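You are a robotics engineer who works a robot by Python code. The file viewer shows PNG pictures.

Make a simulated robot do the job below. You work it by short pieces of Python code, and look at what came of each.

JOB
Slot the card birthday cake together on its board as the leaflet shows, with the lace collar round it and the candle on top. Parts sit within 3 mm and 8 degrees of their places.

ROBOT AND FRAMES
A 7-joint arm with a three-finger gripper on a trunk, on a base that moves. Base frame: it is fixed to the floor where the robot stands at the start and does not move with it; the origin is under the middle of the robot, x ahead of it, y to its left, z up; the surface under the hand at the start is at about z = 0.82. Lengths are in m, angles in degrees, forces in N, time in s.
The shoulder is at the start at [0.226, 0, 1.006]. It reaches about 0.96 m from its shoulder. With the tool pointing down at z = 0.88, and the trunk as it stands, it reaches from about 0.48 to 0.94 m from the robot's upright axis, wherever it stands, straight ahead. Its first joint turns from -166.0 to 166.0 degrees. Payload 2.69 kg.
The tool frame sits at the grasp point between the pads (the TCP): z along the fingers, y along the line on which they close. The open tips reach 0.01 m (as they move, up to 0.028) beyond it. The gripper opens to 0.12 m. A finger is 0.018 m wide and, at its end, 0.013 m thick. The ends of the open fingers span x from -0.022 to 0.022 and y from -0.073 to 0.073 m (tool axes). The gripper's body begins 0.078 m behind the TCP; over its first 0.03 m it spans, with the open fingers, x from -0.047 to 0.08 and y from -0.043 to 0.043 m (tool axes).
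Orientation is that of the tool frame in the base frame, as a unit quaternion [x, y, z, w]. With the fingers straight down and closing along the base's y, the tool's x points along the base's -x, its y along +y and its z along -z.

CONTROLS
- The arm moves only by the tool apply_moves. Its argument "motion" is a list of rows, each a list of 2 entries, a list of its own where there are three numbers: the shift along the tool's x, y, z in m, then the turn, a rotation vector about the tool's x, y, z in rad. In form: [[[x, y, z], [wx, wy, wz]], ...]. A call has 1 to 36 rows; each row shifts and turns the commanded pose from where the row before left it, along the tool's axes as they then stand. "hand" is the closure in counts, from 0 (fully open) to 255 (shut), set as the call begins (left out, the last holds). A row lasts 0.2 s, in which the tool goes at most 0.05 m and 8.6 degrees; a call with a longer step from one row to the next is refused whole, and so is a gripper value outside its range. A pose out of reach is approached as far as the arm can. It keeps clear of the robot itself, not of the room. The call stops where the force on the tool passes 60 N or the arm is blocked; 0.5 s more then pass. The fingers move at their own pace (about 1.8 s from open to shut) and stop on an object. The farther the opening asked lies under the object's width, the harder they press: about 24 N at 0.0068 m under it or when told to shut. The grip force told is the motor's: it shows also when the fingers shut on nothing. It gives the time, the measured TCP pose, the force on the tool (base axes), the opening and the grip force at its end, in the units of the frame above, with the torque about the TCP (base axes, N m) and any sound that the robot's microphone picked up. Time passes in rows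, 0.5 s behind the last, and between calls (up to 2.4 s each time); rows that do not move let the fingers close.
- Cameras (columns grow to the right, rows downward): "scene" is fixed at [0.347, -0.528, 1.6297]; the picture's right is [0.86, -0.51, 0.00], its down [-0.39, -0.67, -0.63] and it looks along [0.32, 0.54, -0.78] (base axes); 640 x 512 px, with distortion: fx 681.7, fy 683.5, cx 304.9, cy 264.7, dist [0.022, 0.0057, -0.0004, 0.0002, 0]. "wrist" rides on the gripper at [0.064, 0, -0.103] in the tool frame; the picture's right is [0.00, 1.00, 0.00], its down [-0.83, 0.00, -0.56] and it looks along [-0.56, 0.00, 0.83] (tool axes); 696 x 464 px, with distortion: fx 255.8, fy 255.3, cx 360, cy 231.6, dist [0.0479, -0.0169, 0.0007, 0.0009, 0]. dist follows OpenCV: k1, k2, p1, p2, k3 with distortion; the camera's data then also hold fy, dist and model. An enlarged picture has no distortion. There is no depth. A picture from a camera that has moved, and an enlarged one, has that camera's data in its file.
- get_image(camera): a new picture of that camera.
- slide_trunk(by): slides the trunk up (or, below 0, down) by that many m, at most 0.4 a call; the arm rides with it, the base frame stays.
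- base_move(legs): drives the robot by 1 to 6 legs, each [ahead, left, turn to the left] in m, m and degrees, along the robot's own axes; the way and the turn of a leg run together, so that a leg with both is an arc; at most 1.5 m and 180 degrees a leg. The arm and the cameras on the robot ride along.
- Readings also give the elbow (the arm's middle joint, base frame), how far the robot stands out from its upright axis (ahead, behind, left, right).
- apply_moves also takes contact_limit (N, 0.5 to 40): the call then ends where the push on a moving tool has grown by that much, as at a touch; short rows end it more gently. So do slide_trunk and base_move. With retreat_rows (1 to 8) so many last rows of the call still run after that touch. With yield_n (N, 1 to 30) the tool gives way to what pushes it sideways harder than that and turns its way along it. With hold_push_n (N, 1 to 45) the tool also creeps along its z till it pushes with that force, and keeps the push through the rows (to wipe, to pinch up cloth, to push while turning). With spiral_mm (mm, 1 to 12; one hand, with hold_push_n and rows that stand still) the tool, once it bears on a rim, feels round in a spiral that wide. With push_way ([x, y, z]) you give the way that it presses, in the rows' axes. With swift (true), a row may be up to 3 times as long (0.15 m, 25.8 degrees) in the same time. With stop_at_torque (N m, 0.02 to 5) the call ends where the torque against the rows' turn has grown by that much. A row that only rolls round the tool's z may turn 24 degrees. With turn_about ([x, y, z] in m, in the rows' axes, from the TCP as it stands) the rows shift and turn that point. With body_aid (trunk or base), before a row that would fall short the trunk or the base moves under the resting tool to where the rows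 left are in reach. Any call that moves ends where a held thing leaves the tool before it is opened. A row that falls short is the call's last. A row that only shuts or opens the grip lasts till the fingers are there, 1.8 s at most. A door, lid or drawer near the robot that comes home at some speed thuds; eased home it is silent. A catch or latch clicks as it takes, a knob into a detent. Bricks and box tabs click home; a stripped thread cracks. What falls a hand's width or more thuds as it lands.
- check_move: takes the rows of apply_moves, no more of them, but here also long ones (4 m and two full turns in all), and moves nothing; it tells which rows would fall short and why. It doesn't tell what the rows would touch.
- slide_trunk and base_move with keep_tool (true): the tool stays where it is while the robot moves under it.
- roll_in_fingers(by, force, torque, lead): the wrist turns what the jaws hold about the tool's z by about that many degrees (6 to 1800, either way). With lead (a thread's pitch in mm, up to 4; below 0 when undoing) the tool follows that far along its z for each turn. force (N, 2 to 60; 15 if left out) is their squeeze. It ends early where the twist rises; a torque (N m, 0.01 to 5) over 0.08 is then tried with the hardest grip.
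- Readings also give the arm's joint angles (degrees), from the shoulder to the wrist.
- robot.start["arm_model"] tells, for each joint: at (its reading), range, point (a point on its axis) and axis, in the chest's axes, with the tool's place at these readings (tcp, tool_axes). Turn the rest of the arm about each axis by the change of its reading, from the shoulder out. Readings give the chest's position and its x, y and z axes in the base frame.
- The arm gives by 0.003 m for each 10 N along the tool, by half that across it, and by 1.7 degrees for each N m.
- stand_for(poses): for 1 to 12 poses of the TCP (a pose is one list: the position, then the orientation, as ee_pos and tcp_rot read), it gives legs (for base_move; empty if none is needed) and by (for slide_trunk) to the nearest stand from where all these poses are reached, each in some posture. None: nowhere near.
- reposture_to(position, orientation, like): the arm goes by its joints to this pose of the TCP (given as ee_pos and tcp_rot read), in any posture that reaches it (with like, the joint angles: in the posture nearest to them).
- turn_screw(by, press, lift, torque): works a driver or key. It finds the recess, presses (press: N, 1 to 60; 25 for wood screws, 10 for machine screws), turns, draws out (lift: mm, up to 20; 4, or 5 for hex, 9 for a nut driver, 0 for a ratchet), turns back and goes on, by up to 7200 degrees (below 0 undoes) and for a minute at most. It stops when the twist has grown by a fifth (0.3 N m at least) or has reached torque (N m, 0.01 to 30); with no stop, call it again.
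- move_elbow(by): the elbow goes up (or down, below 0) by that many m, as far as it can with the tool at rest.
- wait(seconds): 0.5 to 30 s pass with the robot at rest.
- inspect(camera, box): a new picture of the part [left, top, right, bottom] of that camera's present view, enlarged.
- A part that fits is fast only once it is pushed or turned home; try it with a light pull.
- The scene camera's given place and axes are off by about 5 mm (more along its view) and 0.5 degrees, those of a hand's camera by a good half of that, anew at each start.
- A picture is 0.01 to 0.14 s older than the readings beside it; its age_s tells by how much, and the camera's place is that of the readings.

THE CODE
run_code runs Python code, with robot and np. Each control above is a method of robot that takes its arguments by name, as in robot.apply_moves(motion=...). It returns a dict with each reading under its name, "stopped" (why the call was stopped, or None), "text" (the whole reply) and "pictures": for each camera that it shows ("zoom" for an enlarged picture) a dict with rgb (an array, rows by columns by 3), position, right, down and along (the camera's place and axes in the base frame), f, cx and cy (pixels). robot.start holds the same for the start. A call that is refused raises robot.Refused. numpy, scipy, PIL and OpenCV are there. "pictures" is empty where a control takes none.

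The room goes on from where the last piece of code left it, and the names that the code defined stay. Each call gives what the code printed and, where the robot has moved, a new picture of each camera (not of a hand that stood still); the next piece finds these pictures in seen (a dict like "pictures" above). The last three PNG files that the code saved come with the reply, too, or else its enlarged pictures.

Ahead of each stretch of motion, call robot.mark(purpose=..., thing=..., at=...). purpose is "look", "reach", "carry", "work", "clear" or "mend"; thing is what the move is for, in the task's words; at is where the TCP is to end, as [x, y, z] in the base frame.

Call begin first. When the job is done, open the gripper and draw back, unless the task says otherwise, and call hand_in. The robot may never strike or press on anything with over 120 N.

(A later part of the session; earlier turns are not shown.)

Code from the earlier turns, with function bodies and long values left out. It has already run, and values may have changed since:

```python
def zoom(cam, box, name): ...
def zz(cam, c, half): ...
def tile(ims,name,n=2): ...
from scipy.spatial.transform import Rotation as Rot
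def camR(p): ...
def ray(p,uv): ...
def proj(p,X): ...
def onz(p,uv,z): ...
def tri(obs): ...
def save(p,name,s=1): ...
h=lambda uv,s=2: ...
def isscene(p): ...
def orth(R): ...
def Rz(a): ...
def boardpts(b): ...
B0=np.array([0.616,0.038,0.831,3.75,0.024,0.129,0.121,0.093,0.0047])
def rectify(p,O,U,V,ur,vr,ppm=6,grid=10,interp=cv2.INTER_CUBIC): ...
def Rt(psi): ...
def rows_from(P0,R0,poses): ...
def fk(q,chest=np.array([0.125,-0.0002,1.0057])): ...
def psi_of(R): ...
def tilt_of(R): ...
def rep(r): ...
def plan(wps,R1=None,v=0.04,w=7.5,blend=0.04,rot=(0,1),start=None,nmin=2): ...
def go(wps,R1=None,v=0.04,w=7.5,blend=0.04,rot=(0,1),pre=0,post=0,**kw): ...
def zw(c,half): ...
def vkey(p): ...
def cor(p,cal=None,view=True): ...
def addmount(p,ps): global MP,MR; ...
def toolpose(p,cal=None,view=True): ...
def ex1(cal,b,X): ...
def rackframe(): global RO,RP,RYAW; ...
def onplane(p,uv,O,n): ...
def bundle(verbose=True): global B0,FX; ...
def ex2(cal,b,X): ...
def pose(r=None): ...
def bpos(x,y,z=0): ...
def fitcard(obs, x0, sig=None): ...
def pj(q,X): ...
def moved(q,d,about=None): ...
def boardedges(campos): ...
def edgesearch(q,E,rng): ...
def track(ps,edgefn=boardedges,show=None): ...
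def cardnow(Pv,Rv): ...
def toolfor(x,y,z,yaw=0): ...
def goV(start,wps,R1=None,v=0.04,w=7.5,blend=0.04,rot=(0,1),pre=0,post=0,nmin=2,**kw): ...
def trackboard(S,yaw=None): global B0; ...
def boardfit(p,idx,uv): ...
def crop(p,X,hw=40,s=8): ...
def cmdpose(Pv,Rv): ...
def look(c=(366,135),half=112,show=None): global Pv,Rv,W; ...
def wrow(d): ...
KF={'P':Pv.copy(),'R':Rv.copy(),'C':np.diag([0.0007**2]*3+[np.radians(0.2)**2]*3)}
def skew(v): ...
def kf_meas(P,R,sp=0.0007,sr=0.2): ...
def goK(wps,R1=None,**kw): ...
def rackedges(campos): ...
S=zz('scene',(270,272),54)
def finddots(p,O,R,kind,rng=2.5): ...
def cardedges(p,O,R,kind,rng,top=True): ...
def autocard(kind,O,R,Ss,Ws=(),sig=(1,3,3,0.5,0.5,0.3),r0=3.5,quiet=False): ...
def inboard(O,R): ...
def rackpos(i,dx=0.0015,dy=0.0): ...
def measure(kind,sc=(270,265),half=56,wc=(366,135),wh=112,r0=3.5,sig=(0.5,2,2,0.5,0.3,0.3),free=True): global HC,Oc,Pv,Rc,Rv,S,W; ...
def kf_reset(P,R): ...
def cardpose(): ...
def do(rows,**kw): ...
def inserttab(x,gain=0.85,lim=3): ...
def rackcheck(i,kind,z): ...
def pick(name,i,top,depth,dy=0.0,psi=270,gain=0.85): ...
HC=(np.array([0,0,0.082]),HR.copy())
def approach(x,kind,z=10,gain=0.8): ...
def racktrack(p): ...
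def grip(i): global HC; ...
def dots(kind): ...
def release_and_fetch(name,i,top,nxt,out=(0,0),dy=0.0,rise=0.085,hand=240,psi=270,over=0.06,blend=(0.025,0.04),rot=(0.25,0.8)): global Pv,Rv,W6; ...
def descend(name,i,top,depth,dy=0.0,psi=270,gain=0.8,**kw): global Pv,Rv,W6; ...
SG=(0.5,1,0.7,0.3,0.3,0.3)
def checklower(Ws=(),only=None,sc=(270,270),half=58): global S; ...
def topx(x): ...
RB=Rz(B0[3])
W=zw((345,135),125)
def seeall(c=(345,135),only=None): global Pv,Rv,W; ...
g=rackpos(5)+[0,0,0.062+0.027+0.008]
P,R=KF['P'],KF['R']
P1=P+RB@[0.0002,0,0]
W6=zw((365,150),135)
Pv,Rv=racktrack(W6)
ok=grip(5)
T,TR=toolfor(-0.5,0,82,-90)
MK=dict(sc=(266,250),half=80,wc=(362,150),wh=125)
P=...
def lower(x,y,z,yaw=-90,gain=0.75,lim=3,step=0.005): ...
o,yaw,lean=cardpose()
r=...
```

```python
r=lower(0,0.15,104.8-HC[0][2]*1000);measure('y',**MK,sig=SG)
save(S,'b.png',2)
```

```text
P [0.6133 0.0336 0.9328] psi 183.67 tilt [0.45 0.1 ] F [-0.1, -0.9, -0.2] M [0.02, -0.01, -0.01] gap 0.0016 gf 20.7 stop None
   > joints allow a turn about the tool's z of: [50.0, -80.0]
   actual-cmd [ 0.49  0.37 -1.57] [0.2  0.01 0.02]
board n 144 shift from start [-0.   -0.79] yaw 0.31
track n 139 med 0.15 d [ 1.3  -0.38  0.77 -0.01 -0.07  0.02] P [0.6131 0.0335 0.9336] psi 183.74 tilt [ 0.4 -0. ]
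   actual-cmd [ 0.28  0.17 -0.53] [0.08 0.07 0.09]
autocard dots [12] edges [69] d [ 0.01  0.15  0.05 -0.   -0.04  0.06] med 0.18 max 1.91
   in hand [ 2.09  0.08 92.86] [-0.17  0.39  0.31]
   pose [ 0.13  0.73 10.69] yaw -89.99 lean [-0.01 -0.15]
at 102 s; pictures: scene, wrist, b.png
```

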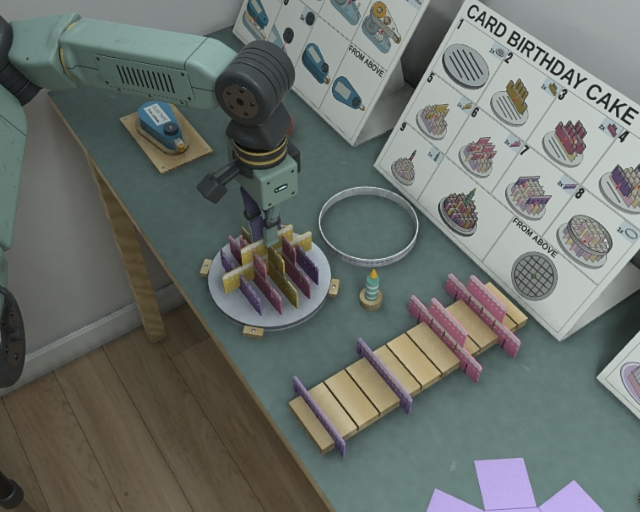

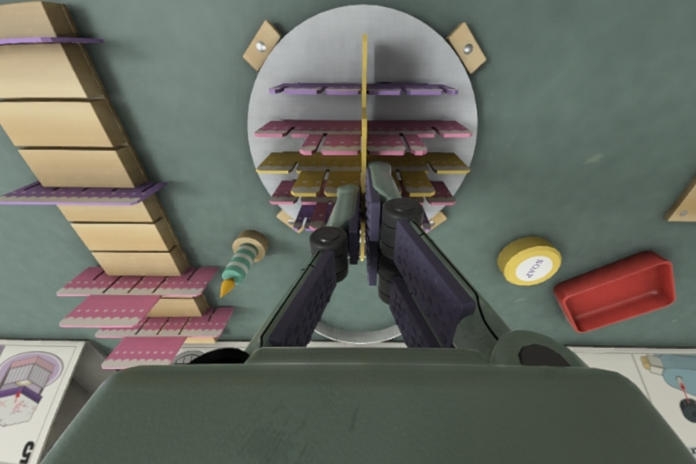

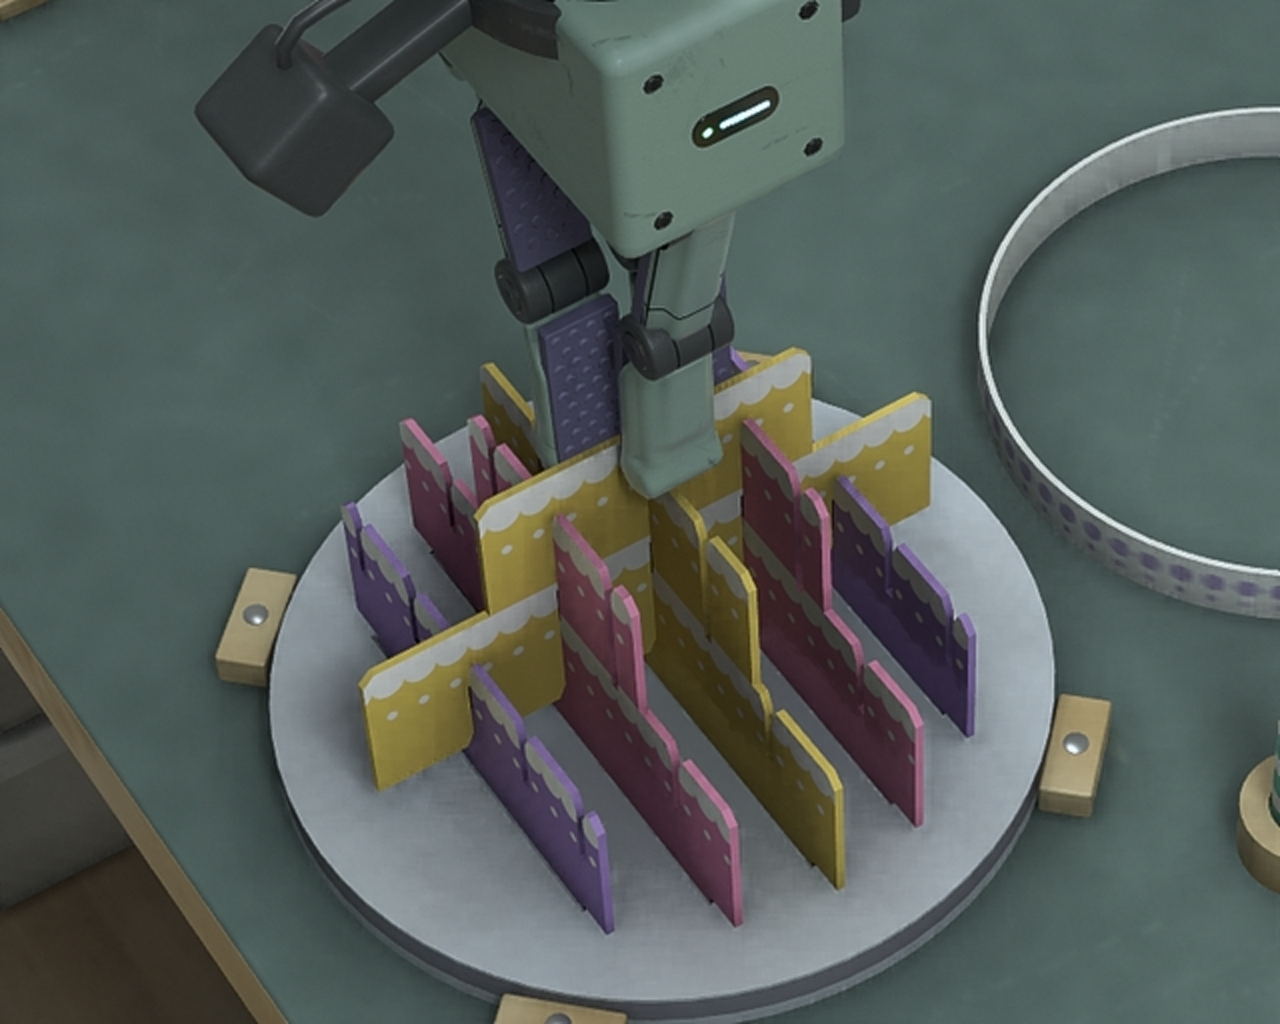

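```python
UPPER={};UP={}
def checkupper(Ss=None,Ws=(),only=None):
    Ss=Ss or [S]
    for y,k in sorted(UPPER.items()):
        if only and y not in only: continue
        R=Rz(B0[3]-90)
        c=[(len(finddots(Ss[0],bpos(0,y/1000,z/1000),R,k,2.2)),-z,z) for z in np.arange(0,16,2.)]
        print('upper',y,end=' ');O,R=autocard(k,bpos(0,y/1000,max(c)[2]/1000),R,Ss,Ws,sig=(0.3,1,3,1,1,0.3),r0=2.5);inboard(O,R);UP[y]=(O,R)
kf_reset(Pv,Rv)
robot.mark(purpose='clear',thing='yellow slot-down card',at=(Pv+[0,0,0.014]).tolist())
r=do([wrow([0,0,1.2]),wrow([0,0,0.8]),wrow([0,0,1]),wrow([0,0,4]),wrow([0,0,7])],hand=226)
UPPER[0]='y'
seeall((362,150),only=(99,));checkupper(Ws=[W]);save(S,'b.png',2)
```

```text
P [0.6148 0.0331 0.9484] psi 183.65 tilt [0.44 0.07] F [0.2, 0.0, 0.3] M [-0.02, 0.01, 0.01] gap 0.0141 gf 0.1 stop None
   > joints allow a turn about the tool's z of: [50.0, -70.0]
   actual-cmd [ 1.68 -0.38  0.75] [ 0.08 -0.04 -0.09]
board n 144 shift from start [ 0.03 -0.81] yaw 0.31
track n 145 med 0.13 d [-0.67  0.99  0.75 -0.08  0.    0.05] P [0.6136 0.0331 0.9488] psi 183.72 tilt [ 0.4  -0.02]
tcp in board [  1.99   0.3  118.74]
board n 144 shift from start [ 0.03 -0.81] yaw 0.31
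upper 0 autocard dots [14] edges [71] d [-0.29 -0.05  0.47  0.11 -0.02 -0.33] med 0.32 max 1.52
   pose [-0.05  0.29  0.47] yaw -90.33 lean [-0.11  0.02]
at 103 s; pictures: scene, wrist, b.png
```

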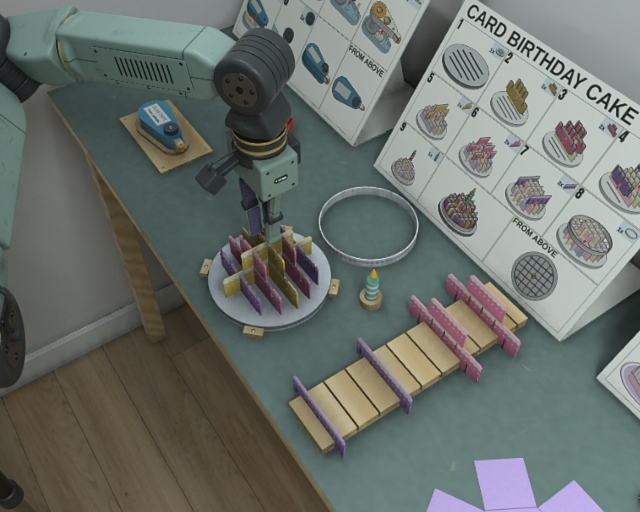

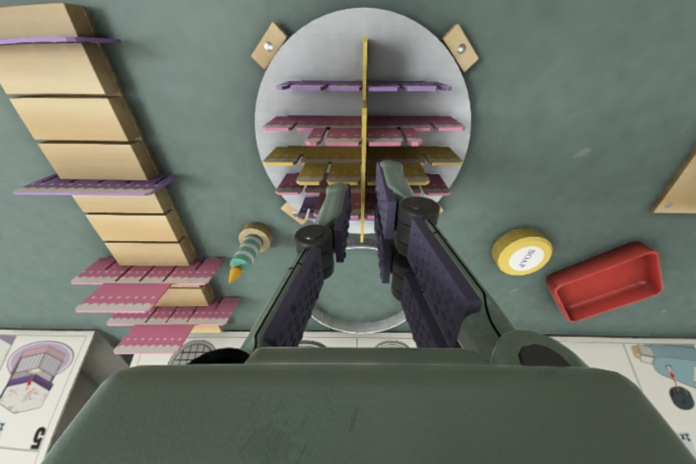

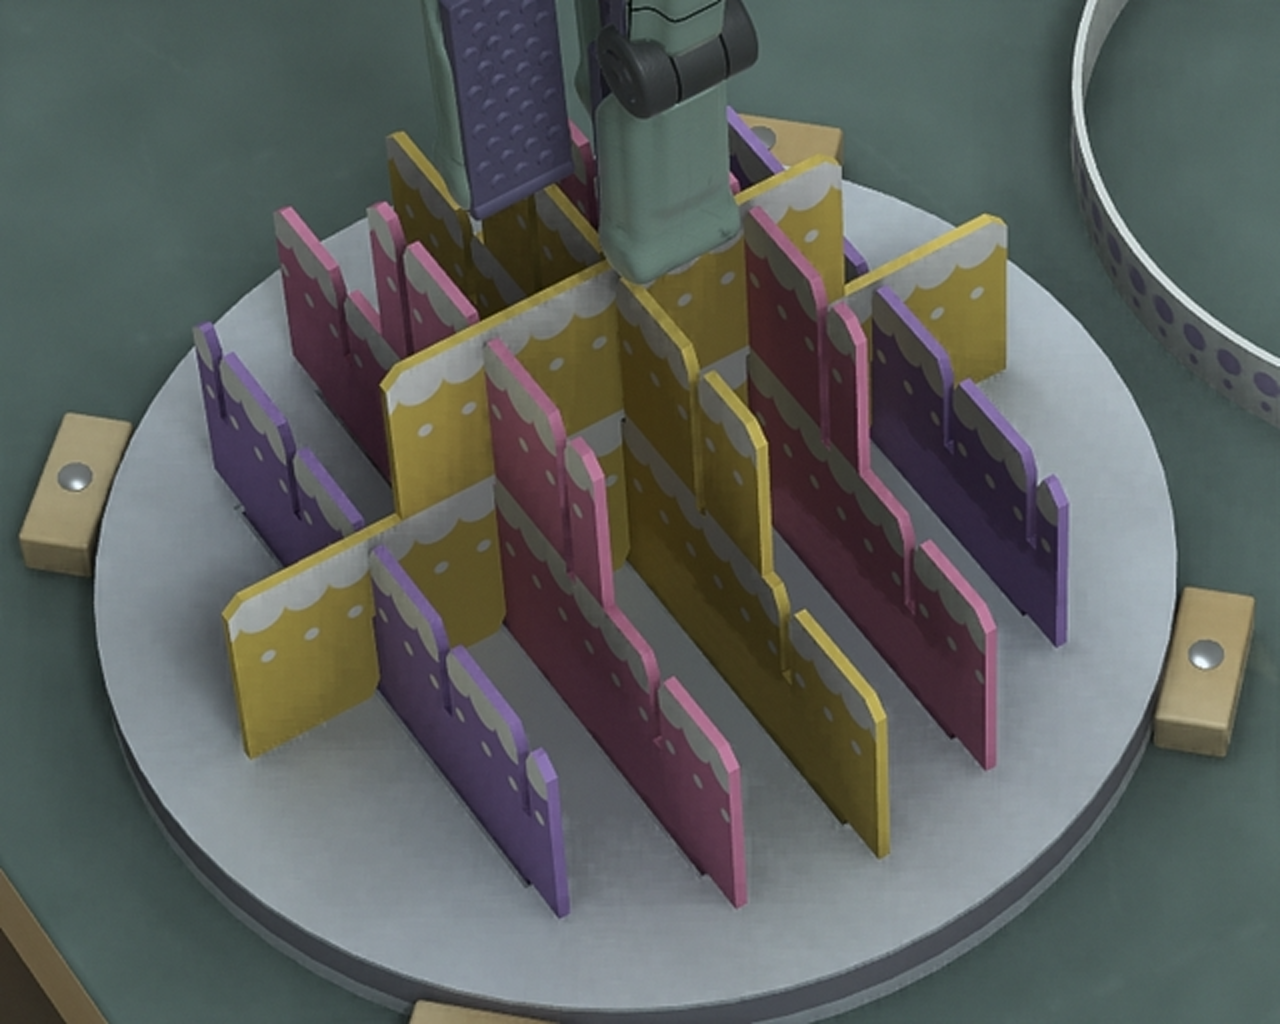

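```python
def fetch(i,top,nxt,dy=0.0,rise=0.025,over=0.035,psi=270,blend=(0.02,0.03),rot=(0.05,0.85),**kw):
    global W6,Pv,Rv
    kf_reset(Pv,Rv)
    g=rackpos(i,dy=dy)+[0.001,0,top+0.027+0.008]
    robot.mark(purpose='reach',thing=nxt,at=g.tolist())
    goK([KF['P']+[0,0,rise],g+[0,0,over],g],Rt(psi+RYAW),blend=list(blend),rot=rot,**kw)
    W6=zw((365,150),135);Pv,Rv=racktrack(W6);print('target',g)
def carry_upper(name,kind,y,z=82,yaw=-90,lift=0.108,top=0.112):
    T,TR=toolfor(-0.3,y,z,yaw)
    robot.mark(purpose='carry',thing=name,at=T.tolist())
    P=KF['P']
    rows,ps=plan([P+[0,0,lift],[T[0],T[1],P[2]+top],T],TR,v=0.03,blend=[0.025,0.02],rot=(0.28,0.88),start=(KF['P'],KF['R']))
    c=robot.check_move(motion=rows);print(len(rows),c['text'])
    if 'every row' in c['text']:
        do(rows);measure(kind,**MK,sig=SG);return True
fetch(8,0.062,'first pink slot-down card')
e=descend('first pink slot-down card',8,0.062,0.009)
MK=dict(sc=(264,248),half=82,wc=(350,140),wh=130)
if abs(e[0])<1.8 and e[2]<2 and grip(8):
    carry_upper('first pink slot-down card','p',24);save(W,'a.png',1);save(S,'b.png',1)
```

```text
P [ 0.8255 -0.1846  0.9326] psi 272.76 tilt [ 0.07 -0.15] F [-0.2, -0.2, -0.6] M [0.05, -0.02, 0.02] gap 0.0141 gf 0.1 stop None
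   > joints allow a turn about the tool's z of: [130.0, -210.0]
   actual-cmd [-1.04  0.77  0.48] [-0.15 -0.07 -0.38]
racktrack n 101 med 0.12 d [-0.39 -1.21 -0.05 -0.06 -0.1   0.08] P [ 0.8252 -0.1861  0.9327] psi 272.88 tilt [ 0.19 -0.3 ]
target [ 0.8265 -0.1854  0.9322]
P [ 0.8255 -0.185   0.9145] psi 273.19 tilt [ 0.11 -0.18] F [0.3, 0.6, -0.5] M [-0.01, 0.0, 0.04] gap 0.0141 gf 0.1 stop None
   > joints allow a turn about the tool's z of: [130.0, -210.0]
   actual-cmd [ 0.11  0.34 -0.66] [-0.18 -0.11  0.06]
racktrack n 103 med 0.12 d [-0.5  -1.49 -0.44  0.   -0.1   0.08] P [ 0.8256 -0.1861  0.9146] psi 273.36 tilt [ 0.21 -0.3 ]
off [ 0.23 -0.76 -0.54]
in hand [-1.2799 -0.2    92.4552]
P [ 0.8257 -0.1845  0.9145] psi 273.24 tilt [ 0.11 -0.18] F [-0.1, -0.7, -1.0] M [-0.01, -0.01, -0.01] gap 0.0022 gf 20.4 stop None
   > mean force: [0.13, -0.28, 0.13]
   > joints allow a turn about the tool's z of: [130.0, -210.0]
23 every row is in reach
P [0.6109 0.0578 1.0043] psi 183.55 tilt [-0.48  0.28] F [-0.2, -0.2, 0.3] M [0.02, 0.02, -0.01] gap 0.0022 gf 20.6 stop None
   > joints allow a turn about the tool's z of: [50.0, -50.0]
   actual-cmd [ 1.74  1.07 -0.23] [0.3  0.17 0.02]
board n 146 shift from start [ 0.03 -0.79] yaw 0.31
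track n 194 med 0.10 d [-0.81 -1.    0.14  0.01  0.01  0.06] P [0.6106 0.0573 1.0044] psi 183.57 tilt [-0.45  0.35]
   actual-cmd [ 0.66  0.06 -0.3 ] [0.33 0.09 0.13]
autocard dots [23] edges [49] d [-0.33 -1.    0.91 -0.06  0.26 -0.05] med 0.11 max 3.80
   in hand [-0.28  0.14 91.55] [-0.26 -0.25  0.16]
   pose [ 0.01 25.4  82.78] yaw -90.01 lean [ 0.18 -0.63]
at 114 s; pictures: scene, wrist, a.png, b.png
```

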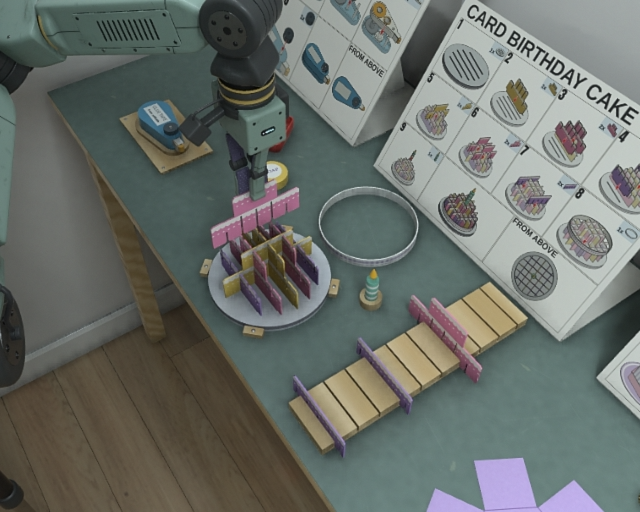

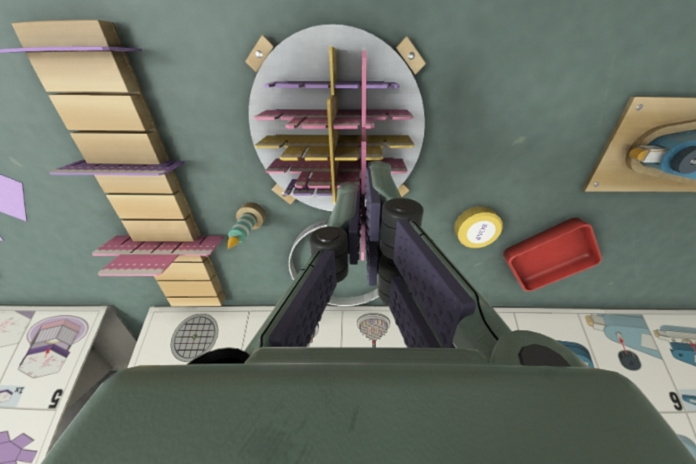

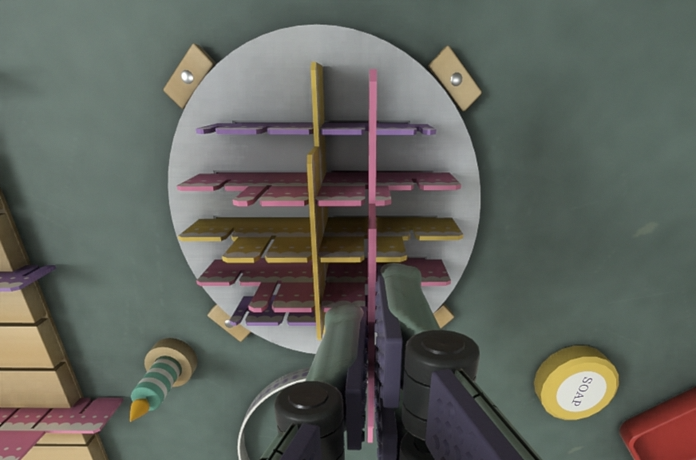

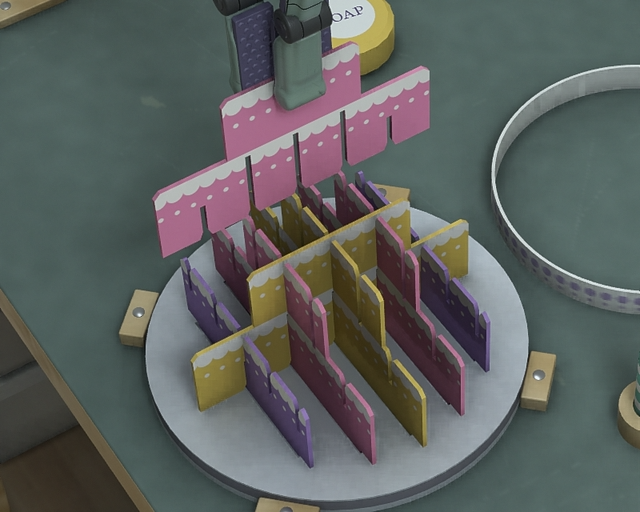

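```python
def seat_upper(name,kind,y,yaw=-90):
    robot.mark(purpose='work',thing=name,at=toolfor(0,y,105.5-HC[0][2]*1000,yaw)[0].tolist())
    r=lower(0,y,43,yaw);measure(kind,**MK,sig=SG)
    o,_,_=cardpose()
    if r['stopped'] or abs(o[1]-y)>1.3 or abs(o[0])>2.5: return False
    r=lower(0,y,105.5-HC[0][2]*1000,yaw);measure(kind,**MK,sig=SG)
    o,_,_=cardpose()
    return o[2]<16
def letgo(name,hand=226):
    kf_reset(Pv,Rv)
    robot.mark(purpose='clear',thing=name,at=(Pv+[0,0,0.014]).tolist())
    do([wrow([0,0,0.6]),wrow([0,0,0.8]),wrow([0,0,1.6]),wrow([0,0,4]),wrow([0,0,7])],hand=hand)
if seat_upper('first pink slot-down card','p',24.3):
    letgo('first pink slot-down card');UPPER[24]='p'
    seeall((340,140),only=(99,));checkupper(Ws=[W])
save(S,'b.png',2);save(W,'a.png')
```

```text
P [0.6097 0.0564 0.9673] psi 183.54 tilt [-0.31 -0.35] F [0.6, -0.7, 0.3] M [-0.01, -0.01, -0.01] gap 0.0022 gf 20.2 stop None
   > joints allow a turn about the tool's z of: [50.0, -60.0]
   actual-cmd [-0.27 -0.57  2.37] [0.01 0.1  0.09]
board n 132 shift from start [ 0.02 -0.83] yaw 0.31
track n 180 med 0.11 d [-0.44 -0.42 -0.91 -0.02  0.02  0.01] P [0.6091 0.0558 0.9667] psi 183.58 tilt [-0.29 -0.37]
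   actual-cmd [-0.78 -0.97  1.2 ] [-0.03  0.04  0.11]
autocard dots [20] edges [48] d [-0.1   0.27 -0.41 -0.04  0.09 -0.01] med 0.14 max 2.49
   in hand [-0.55  0.24 91.96] [-0.34 -0.21  0.17]
   pose [-1.06 22.98 44.63] yaw -90.01 lean [0.1  0.01]
at 116 s; pictures: scene, wrist, b.png, a.png
```

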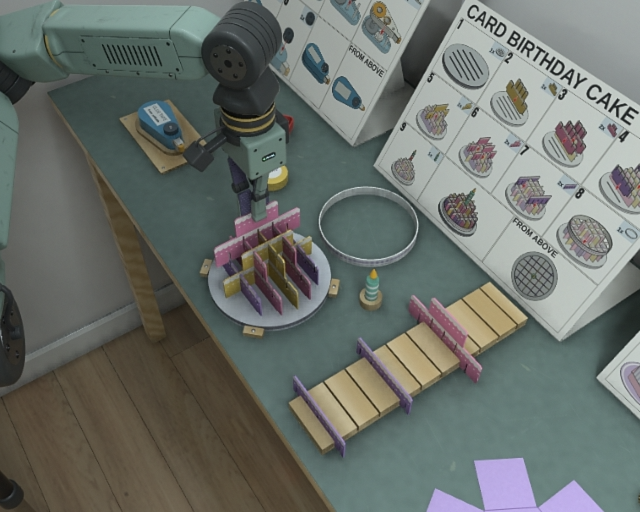

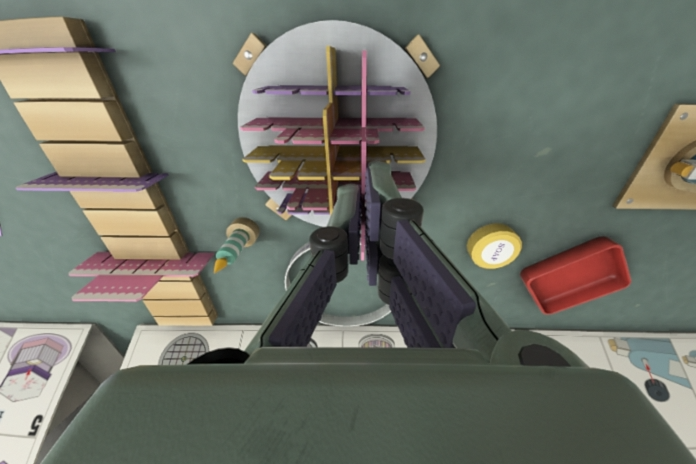

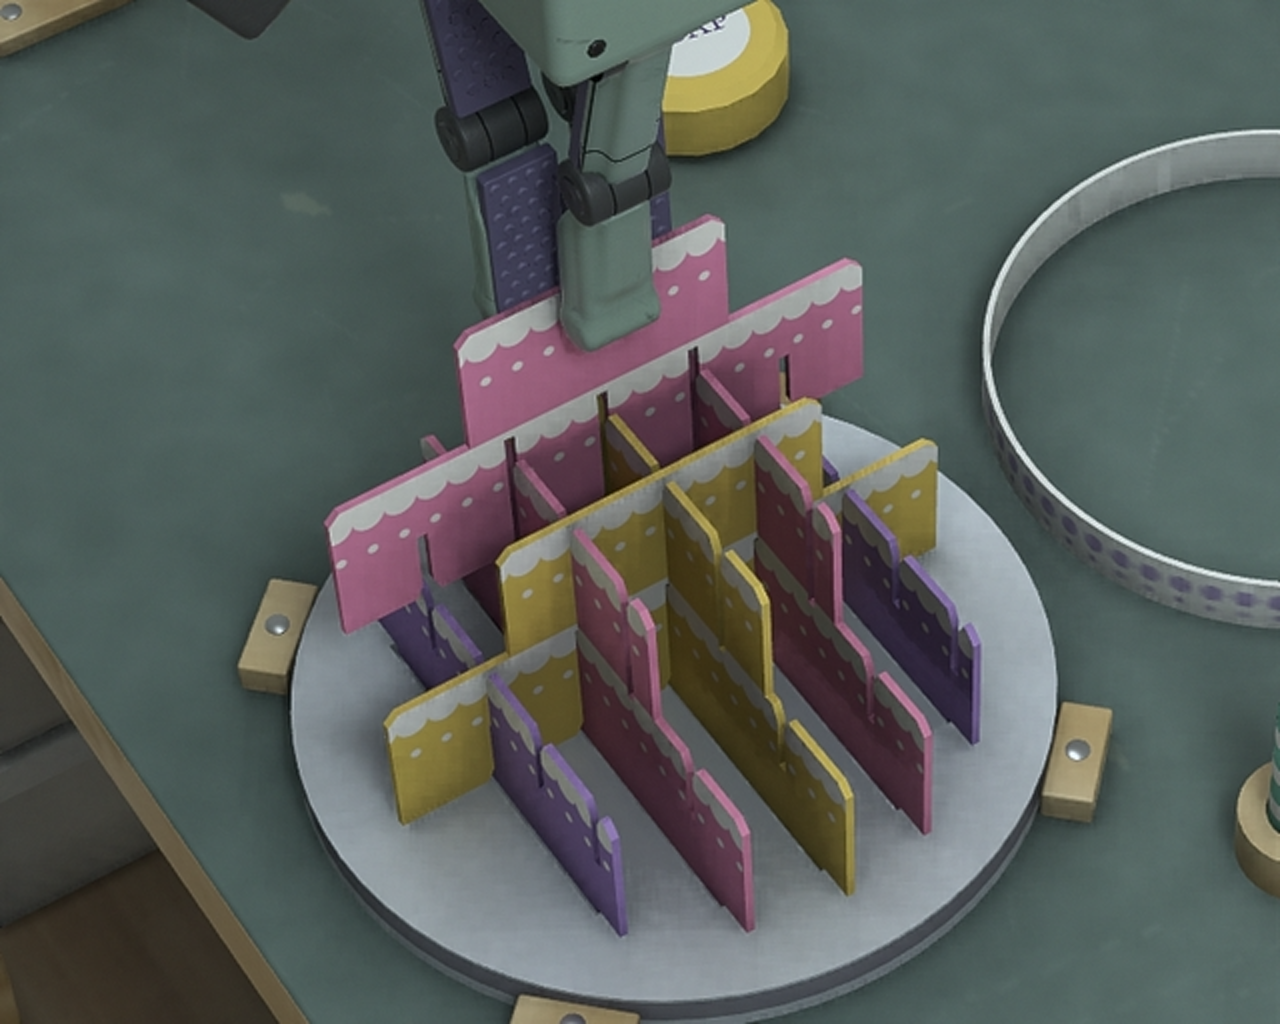

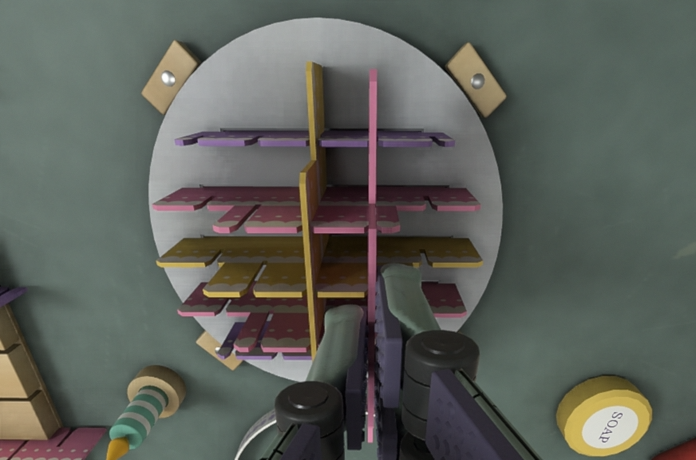

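```python
r=lower(0,24.1,105.5-HC[0][2]*1000,gain=0.7);measure('p',**MK,sig=SG)
o,_,_=cardpose()
if o[2]<16.5:
    letgo('first pink slot-down card');UPPER[24]='p'
    seeall((340,140),only=(99,));checkupper(Ws=[W])
save(S,'b.png',2);save(W,'a.png')
```

```text
P [0.6092 0.0581 0.9347] psi 183.52 tilt [-0.3  -0.38] F [0.2, -0.7, 0.0] M [-0.04, -0.01, 0.01] gap 0.0022 gf 20.9 stop None
   > joints allow a turn about the tool's z of: [50.0, -80.0]
   actual-cmd [-1.14  0.68  0.07] [-0.06  0.1   0.01]
board n 141 shift from start [ 0.01 -0.77] yaw 0.31
track n 162 med 0.11 d [ 0.52 -0.08  0.05 -0.03 -0.07 -0.  ] P [0.6088 0.0577 0.9347] psi 183.55 tilt [-0.24 -0.4 ]
   actual-cmd [-1.29  0.24 -0.02] [-0.08  0.02  0.03]
autocard dots [10] edges [48] d [ 0.17  0.09  0.25  0.09 -0.15  0.01] med 0.21 max 2.29
   in hand [-0.64  0.06 91.71] [-0.19 -0.3   0.16]
   pose [-1.09 24.56 12.9 ] yaw -90.03 lean [-0.04  0.19]
P [0.6102 0.0569 0.9488] psi 183.41 tilt [-0.22 -0.46] F [0.6, 0.4, -1.0] M [0.0, 0.01, -0.02] gap 0.014 gf 0.0 stop None
   > joints allow a turn about the tool's z of: [50.0, -70.0]
   actual-cmd [ 1.38 -0.76  0.11] [-0.06 -0.02 -0.13]
board n 143 shift from start [ 0.02 -0.75] yaw 0.31
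track n 159 med 0.12 d [ 0.24 -1.19  0.87 -0.07 -0.04 -0.01] P [0.6102 0.0574 0.9489] psi 183.52 tilt [-0.26 -0.45]
tcp in board [ -0.    24.76 118.84]
board n 143 shift from start [ 0.02 -0.76] yaw 0.31
upper 0 autocard dots [14] edges [71] d [-0.23 -0.82  0.38  0.07 -0.04  0.04] med 0.20 max 1.37
   pose [-0.82  0.23  0.38] yaw -89.96 lean [-0.07  0.04]
upper 24 autocard dots [9] edges [55] d [-0.13 -0.79  0.48  0.09 -0.04 -0.04] med 0.30 max 2.23
   pose [-0.79 24.13  0.48] yaw -90.04 lean [-0.09  0.04]
at 120 s; pictures: scene, wrist, b.png, a.png
```

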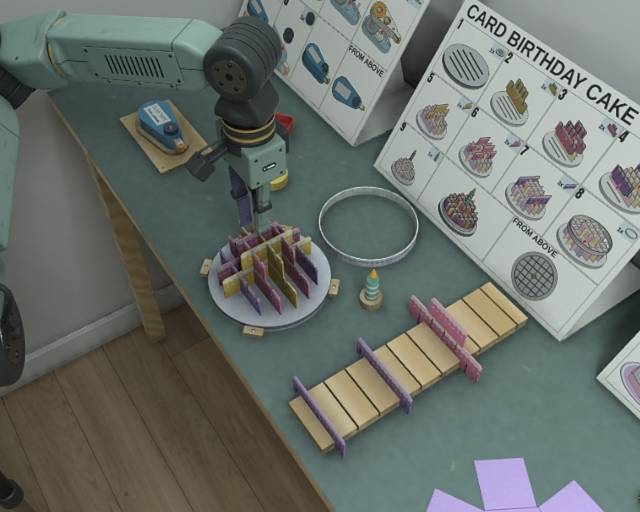

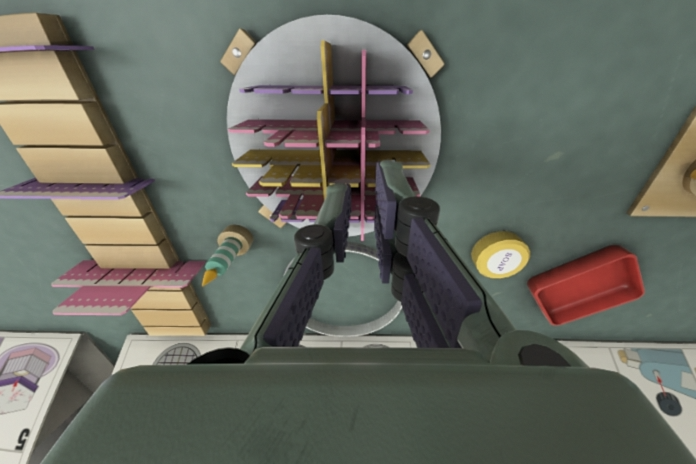

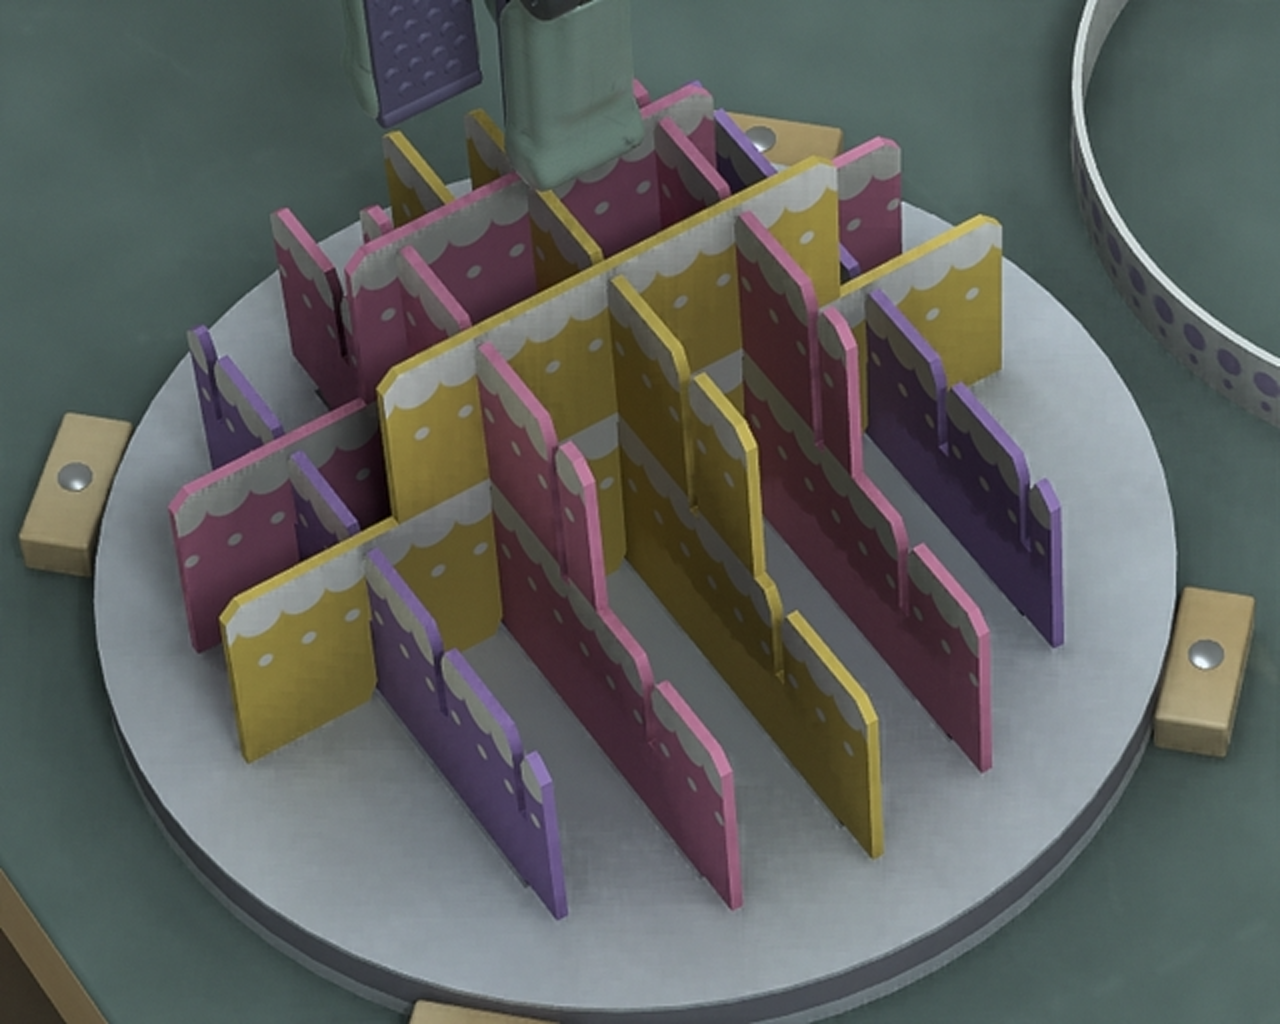

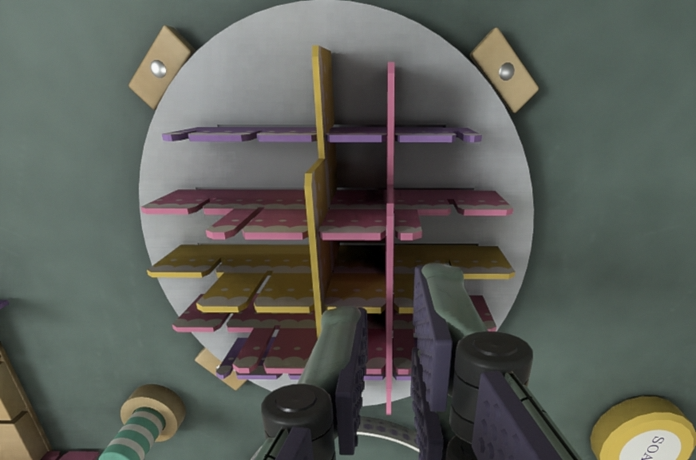

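```python
checklower(only=(-24,0,24))
fetch(6,0.062,'second pink slot-down card')
e=descend('second pink slot-down card',6,0.062,0.009)
MK=dict(sc=(270,256),half=80,wc=(375,140),wh=130)
if abs(e[0])<1.8 and e[2]<2 and grip(6):
    if carry_upper('second pink slot-down card','p',-24.3):
        o,_,_=cardpose()
        if abs(o[1]+24)<2.5 and abs(o[0])<3:
            robot.mark(purpose='work',thing='second pink slot-down card',at=toolfor(0,-24,13,-90)[0].tolist())
            r=lower(0,-23.9,44,gain=0.6);measure('p',**MK,sig=SG)
    save(W,'a.png',1);save(S,'b.png',1)
```

```text
board n 143 shift from start [ 0.03 -0.75] yaw 0.31
-24 autocard dots [15] edges [] d [-0.26  0.68  0.03  0.01  0.08 -0.03] med 0.06 max 0.54
   pose [-24.26   0.68   0.02] yaw -0.03 lean [-0.92 -0.01]
0 autocard dots [14] edges [] d [-0.24  0.63  0.02 -0.    0.27 -0.05] med 0.11 max 0.27
   pose [-0.24  0.63  0.02] yaw -0.05 lean [-0.73  0.  ]
24 autocard dots [13] edges [] d [-0.18  0.72  0.02 -0.01  0.1  -0.1 ] med 0.08 max 0.33
   pose [23.82  0.72  0.02] yaw -0.10 lean [-0.9   0.01]
P [ 0.7586 -0.1886  0.932 ] psi 273.10 tilt [ 0.21 -0.07] F [-0.3, -0.2, 0.3] M [-0.04, -0.01, -0.03] gap 0.014 gf 0.0 stop None
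   > joints allow a turn about the tool's z of: [140.0, -200.0]
   actual-cmd [-0.    0.48 -0.16] [-0.07 -0.21 -0.04]
racktrack n 124 med 0.10 d [-1.26 -1.06 -0.23  0.02  0.06  0.12] P [ 0.7588 -0.1901  0.9311] psi 273.25 tilt [ 0.12 -0.03]
target [ 0.7586 -0.1891  0.9322]
P [ 0.7578 -0.187   0.9147] psi 273.12 tilt [ 0.18 -0.05] F [-0.5, 0.0, 0.9] M [0.0, 0.0, -0.03] gap 0.014 gf 0.1 stop None
   > joints allow a turn about the tool's z of: [140.0, -200.0]
   actual-cmd [ 0.28  2.13 -0.46] [-0.05 -0.18 -0.02]
racktrack n 122 med 0.08 d [ 0.75 -1.64 -0.25  0.03  0.07  0.09] P [ 0.7578 -0.1883  0.9143] psi 273.23 tilt [ 0.16 -0.08]
off [ 0.25  0.77 -0.84]
in hand [ 0.6137 -0.2    92.1583]
P [ 0.7579 -0.187   0.9155] psi 273.10 tilt [ 0.14 -0.03] F [-0.6, 0.1, -0.2] M [-0.02, 0.04, 0.03] gap 0.0019 gf 20.8 stop None
   > mean force: [-0.07, 0.12, -0.13]
   > joints allow a turn about the tool's z of: [140.0, -200.0]
23 every row is in reach
P [0.6133 0.0092 1.0046] psi 183.45 tilt [0.07 0.13] F [0.7, -0.4, -1.2] M [-0.01, -0.01, -0.03] gap 0.0019 gf 20.4 stop None
   > joints allow a turn about the tool's z of: [60.0, -60.0]
board n 138 shift from start [-0.01 -0.81] yaw 0.31
track n 197 med 0.11 d [-0.93 -0.55  0.1  -0.04 -0.16  0.1 ] P [0.6127 0.0085 1.005 ] psi 183.53 tilt [0.07 0.12]
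autocard dots [21] edges [46] d [-0.33 -0.57 -0.48 -0.04  0.24 -0.25] med 0.11 max 3.10
   in hand [ 1.19  0.13 92.64] [-0.24 -0.04  0.37]
   pose [ -1.41 -23.93  82.31] yaw -90.25 lean [-0.12 -0.35]
P [0.6148 0.0104 0.9673] psi 183.48 tilt [0.04 0.09] F [0.2, 0.1, 0.4] M [-0.01, 0.01, -0.01] gap 0.0019 gf 20.4 stop None
   > joints allow a turn about the tool's z of: [60.0, -80.0]
   actual-cmd [0.41 1.32 1.4 ] [ 0.35 -0.2  -0.23]
board n 133 shift from start [-0.03 -0.81] yaw 0.31
track n 191 med 0.12 d [ 0.07 -0.73 -0.62 -0.05 -0.23  0.06] P [0.6141 0.0097 0.9677] psi 183.54 tilt [0.15 0.09]
   actual-cmd [-0.61  0.12  1.14] [ 0.21 -0.28 -0.07]
autocard dots [22] edges [48] d [ 0.2   0.22 -0.2  -0.09 -0.15  0.08] med 0.19 max 2.02
   in hand [ 0.97 -0.07 92.83] [-0.08  0.05  0.29]
   pose [  0.44 -23.03  44.8 ] yaw -90.16 lean [-0.11 -0.16]
at 134 s; pictures: scene, wrist, a.png, b.png
```

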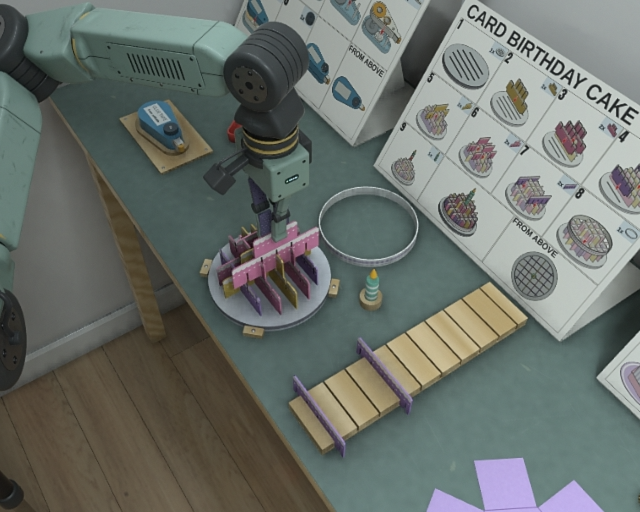

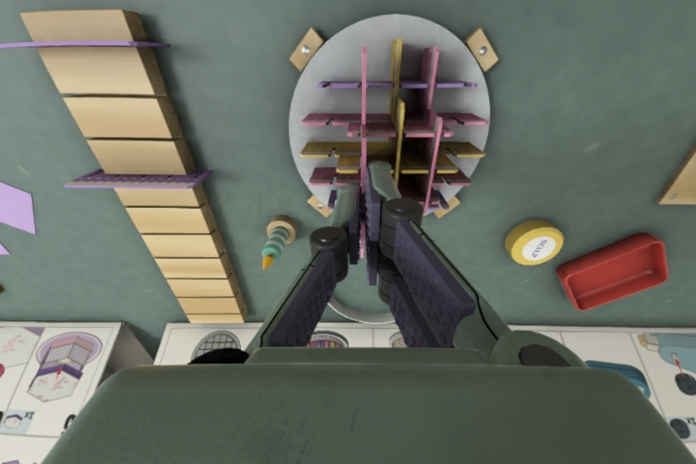

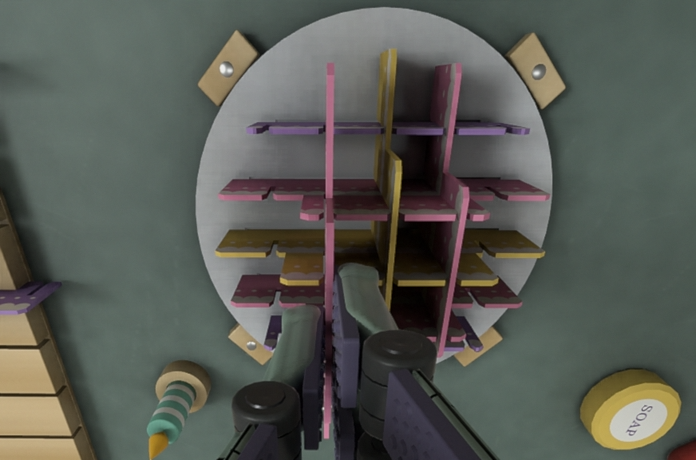

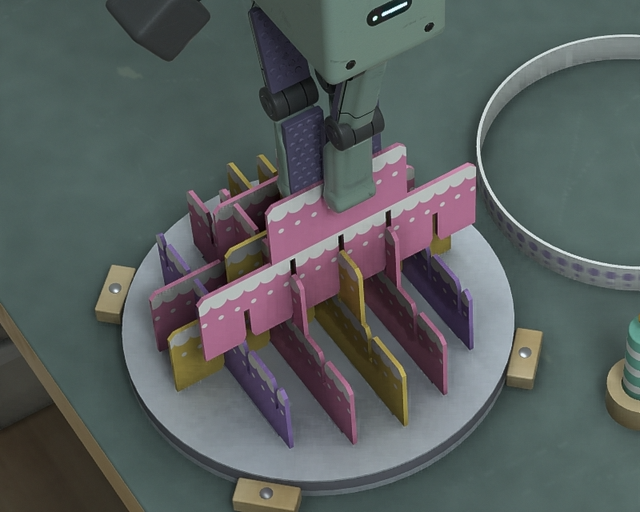

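```python
r=lower(0.1,-23.7,105.3-HC[0][2]*1000,gain=0.7);measure('p',**MK,sig=SG)
o,_,_=cardpose()
if o[2]<16.5:
    letgo('second pink slot-down card');UPPER[-24]='p'
    seeall((385,140),only=(-24,0,24));checkupper(Ws=[W])
save(S,'b.png',2);save(W,'a.png')
```

```text
P [0.6143 0.0086 0.9349] psi 183.76 tilt [-0.05 -0.11] F [1.0, -0.2, 0.1] M [-0.01, -0.01, 0.01] gap 0.0019 gf 20.7 stop None
   > joints allow a turn about the tool's z of: [60.0, -100.0]
   actual-cmd [ 0.   -0.58  0.23] [ 0.06 -0.09  0.04]
board n 139 shift from start [-0.02 -0.8 ] yaw 0.31
track n 159 med 0.13 d [-0.68 -0.15  0.73 -0.01 -0.13 -0.02] P [0.6135 0.0085 0.9353] psi 183.82 tilt [-0.05 -0.15]
   actual-cmd [-0.74 -0.63  0.6 ] [ 0.   -0.08  0.09]
autocard dots [18] edges [49] d [-0.06 -0.04  0.12  0.05  0.04 -0.02] med 0.19 max 2.30
   in hand [ 1.01 -0.01 92.72] [-0.12  0.    0.31]
   pose [ -0.61 -24.53  12.53] yaw -89.90 lean [0.06 0.03]
P [0.613  0.0105 0.949 ] psi 183.77 tilt [-0.07 -0.12] F [-0.3, 0.8, -0.3] M [-0.02, 0.0, -0.01] gap 0.0141 gf 0.0 stop None
   > joints allow a turn about the tool's z of: [60.0, -90.0]
   actual-cmd [-0.49  1.99 -0.28] [ 0.03  0.02 -0.05]
board n 143 shift from start [ 0.02 -0.77] yaw 0.31
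track n 165 med 0.14 d [-0.87 -0.25 -0.48 -0.02 -0.09  0.02] P [0.6128 0.0099 0.9483] psi 183.80 tilt [-0.07 -0.11]
tcp in board [ -0.21 -22.84 118.27]
board n 143 shift from start [ 0.01 -0.77] yaw 0.31
-24 autocard dots [10] edges [55] d [-0.18  0.08  0.03  0.02 -0.03  0.06] med 0.17 max 0.46
   pose [-24.18   0.08   0.03] yaw 0.06 lean [-0.03 -0.02]
0 autocard dots [9] edges [44] d [-0.12 -0.07  0.09 -0.01 -0.01 -0.18] med 0.13 max 0.46
   pose [-0.12 -0.07  0.09] yaw -0.18 lean [-0.01  0.01]
24 autocard dots [6] edges [38] d [-0.03  0.56  0.03 -0.   -0.23 -0.13] med 0.14 max 0.64
   pose [23.97  0.56  0.03] yaw -0.13 lean [-0.23  0.01]
upper -24 autocard dots [16] edges [55] d [ 0.18 -0.68  0.42  0.08 -0.08  0.1 ] med 0.22 max 2.21
   pose [ -0.68 -24.18   0.42] yaw -89.90 lean [-0.08  0.08]
upper 0 autocard dots [11] edges [58] d [-0.29 -0.55  0.45  0.13  0.34  0.01] med 0.22 max 0.74
   pose [-0.55  0.29  0.45] yaw -89.99 lean [-0.13 -0.34]
upper 24 autocard dots [5] edges [55] d [-0.19 -0.55  0.58  0.12  0.42 -0.06] med 0.26 max 1.78
   pose [-0.55 24.19  0.58] yaw -90.06 lean [-0.12 -0.42]
at 138 s; pictures: scene, wrist, b.png, a.png
```

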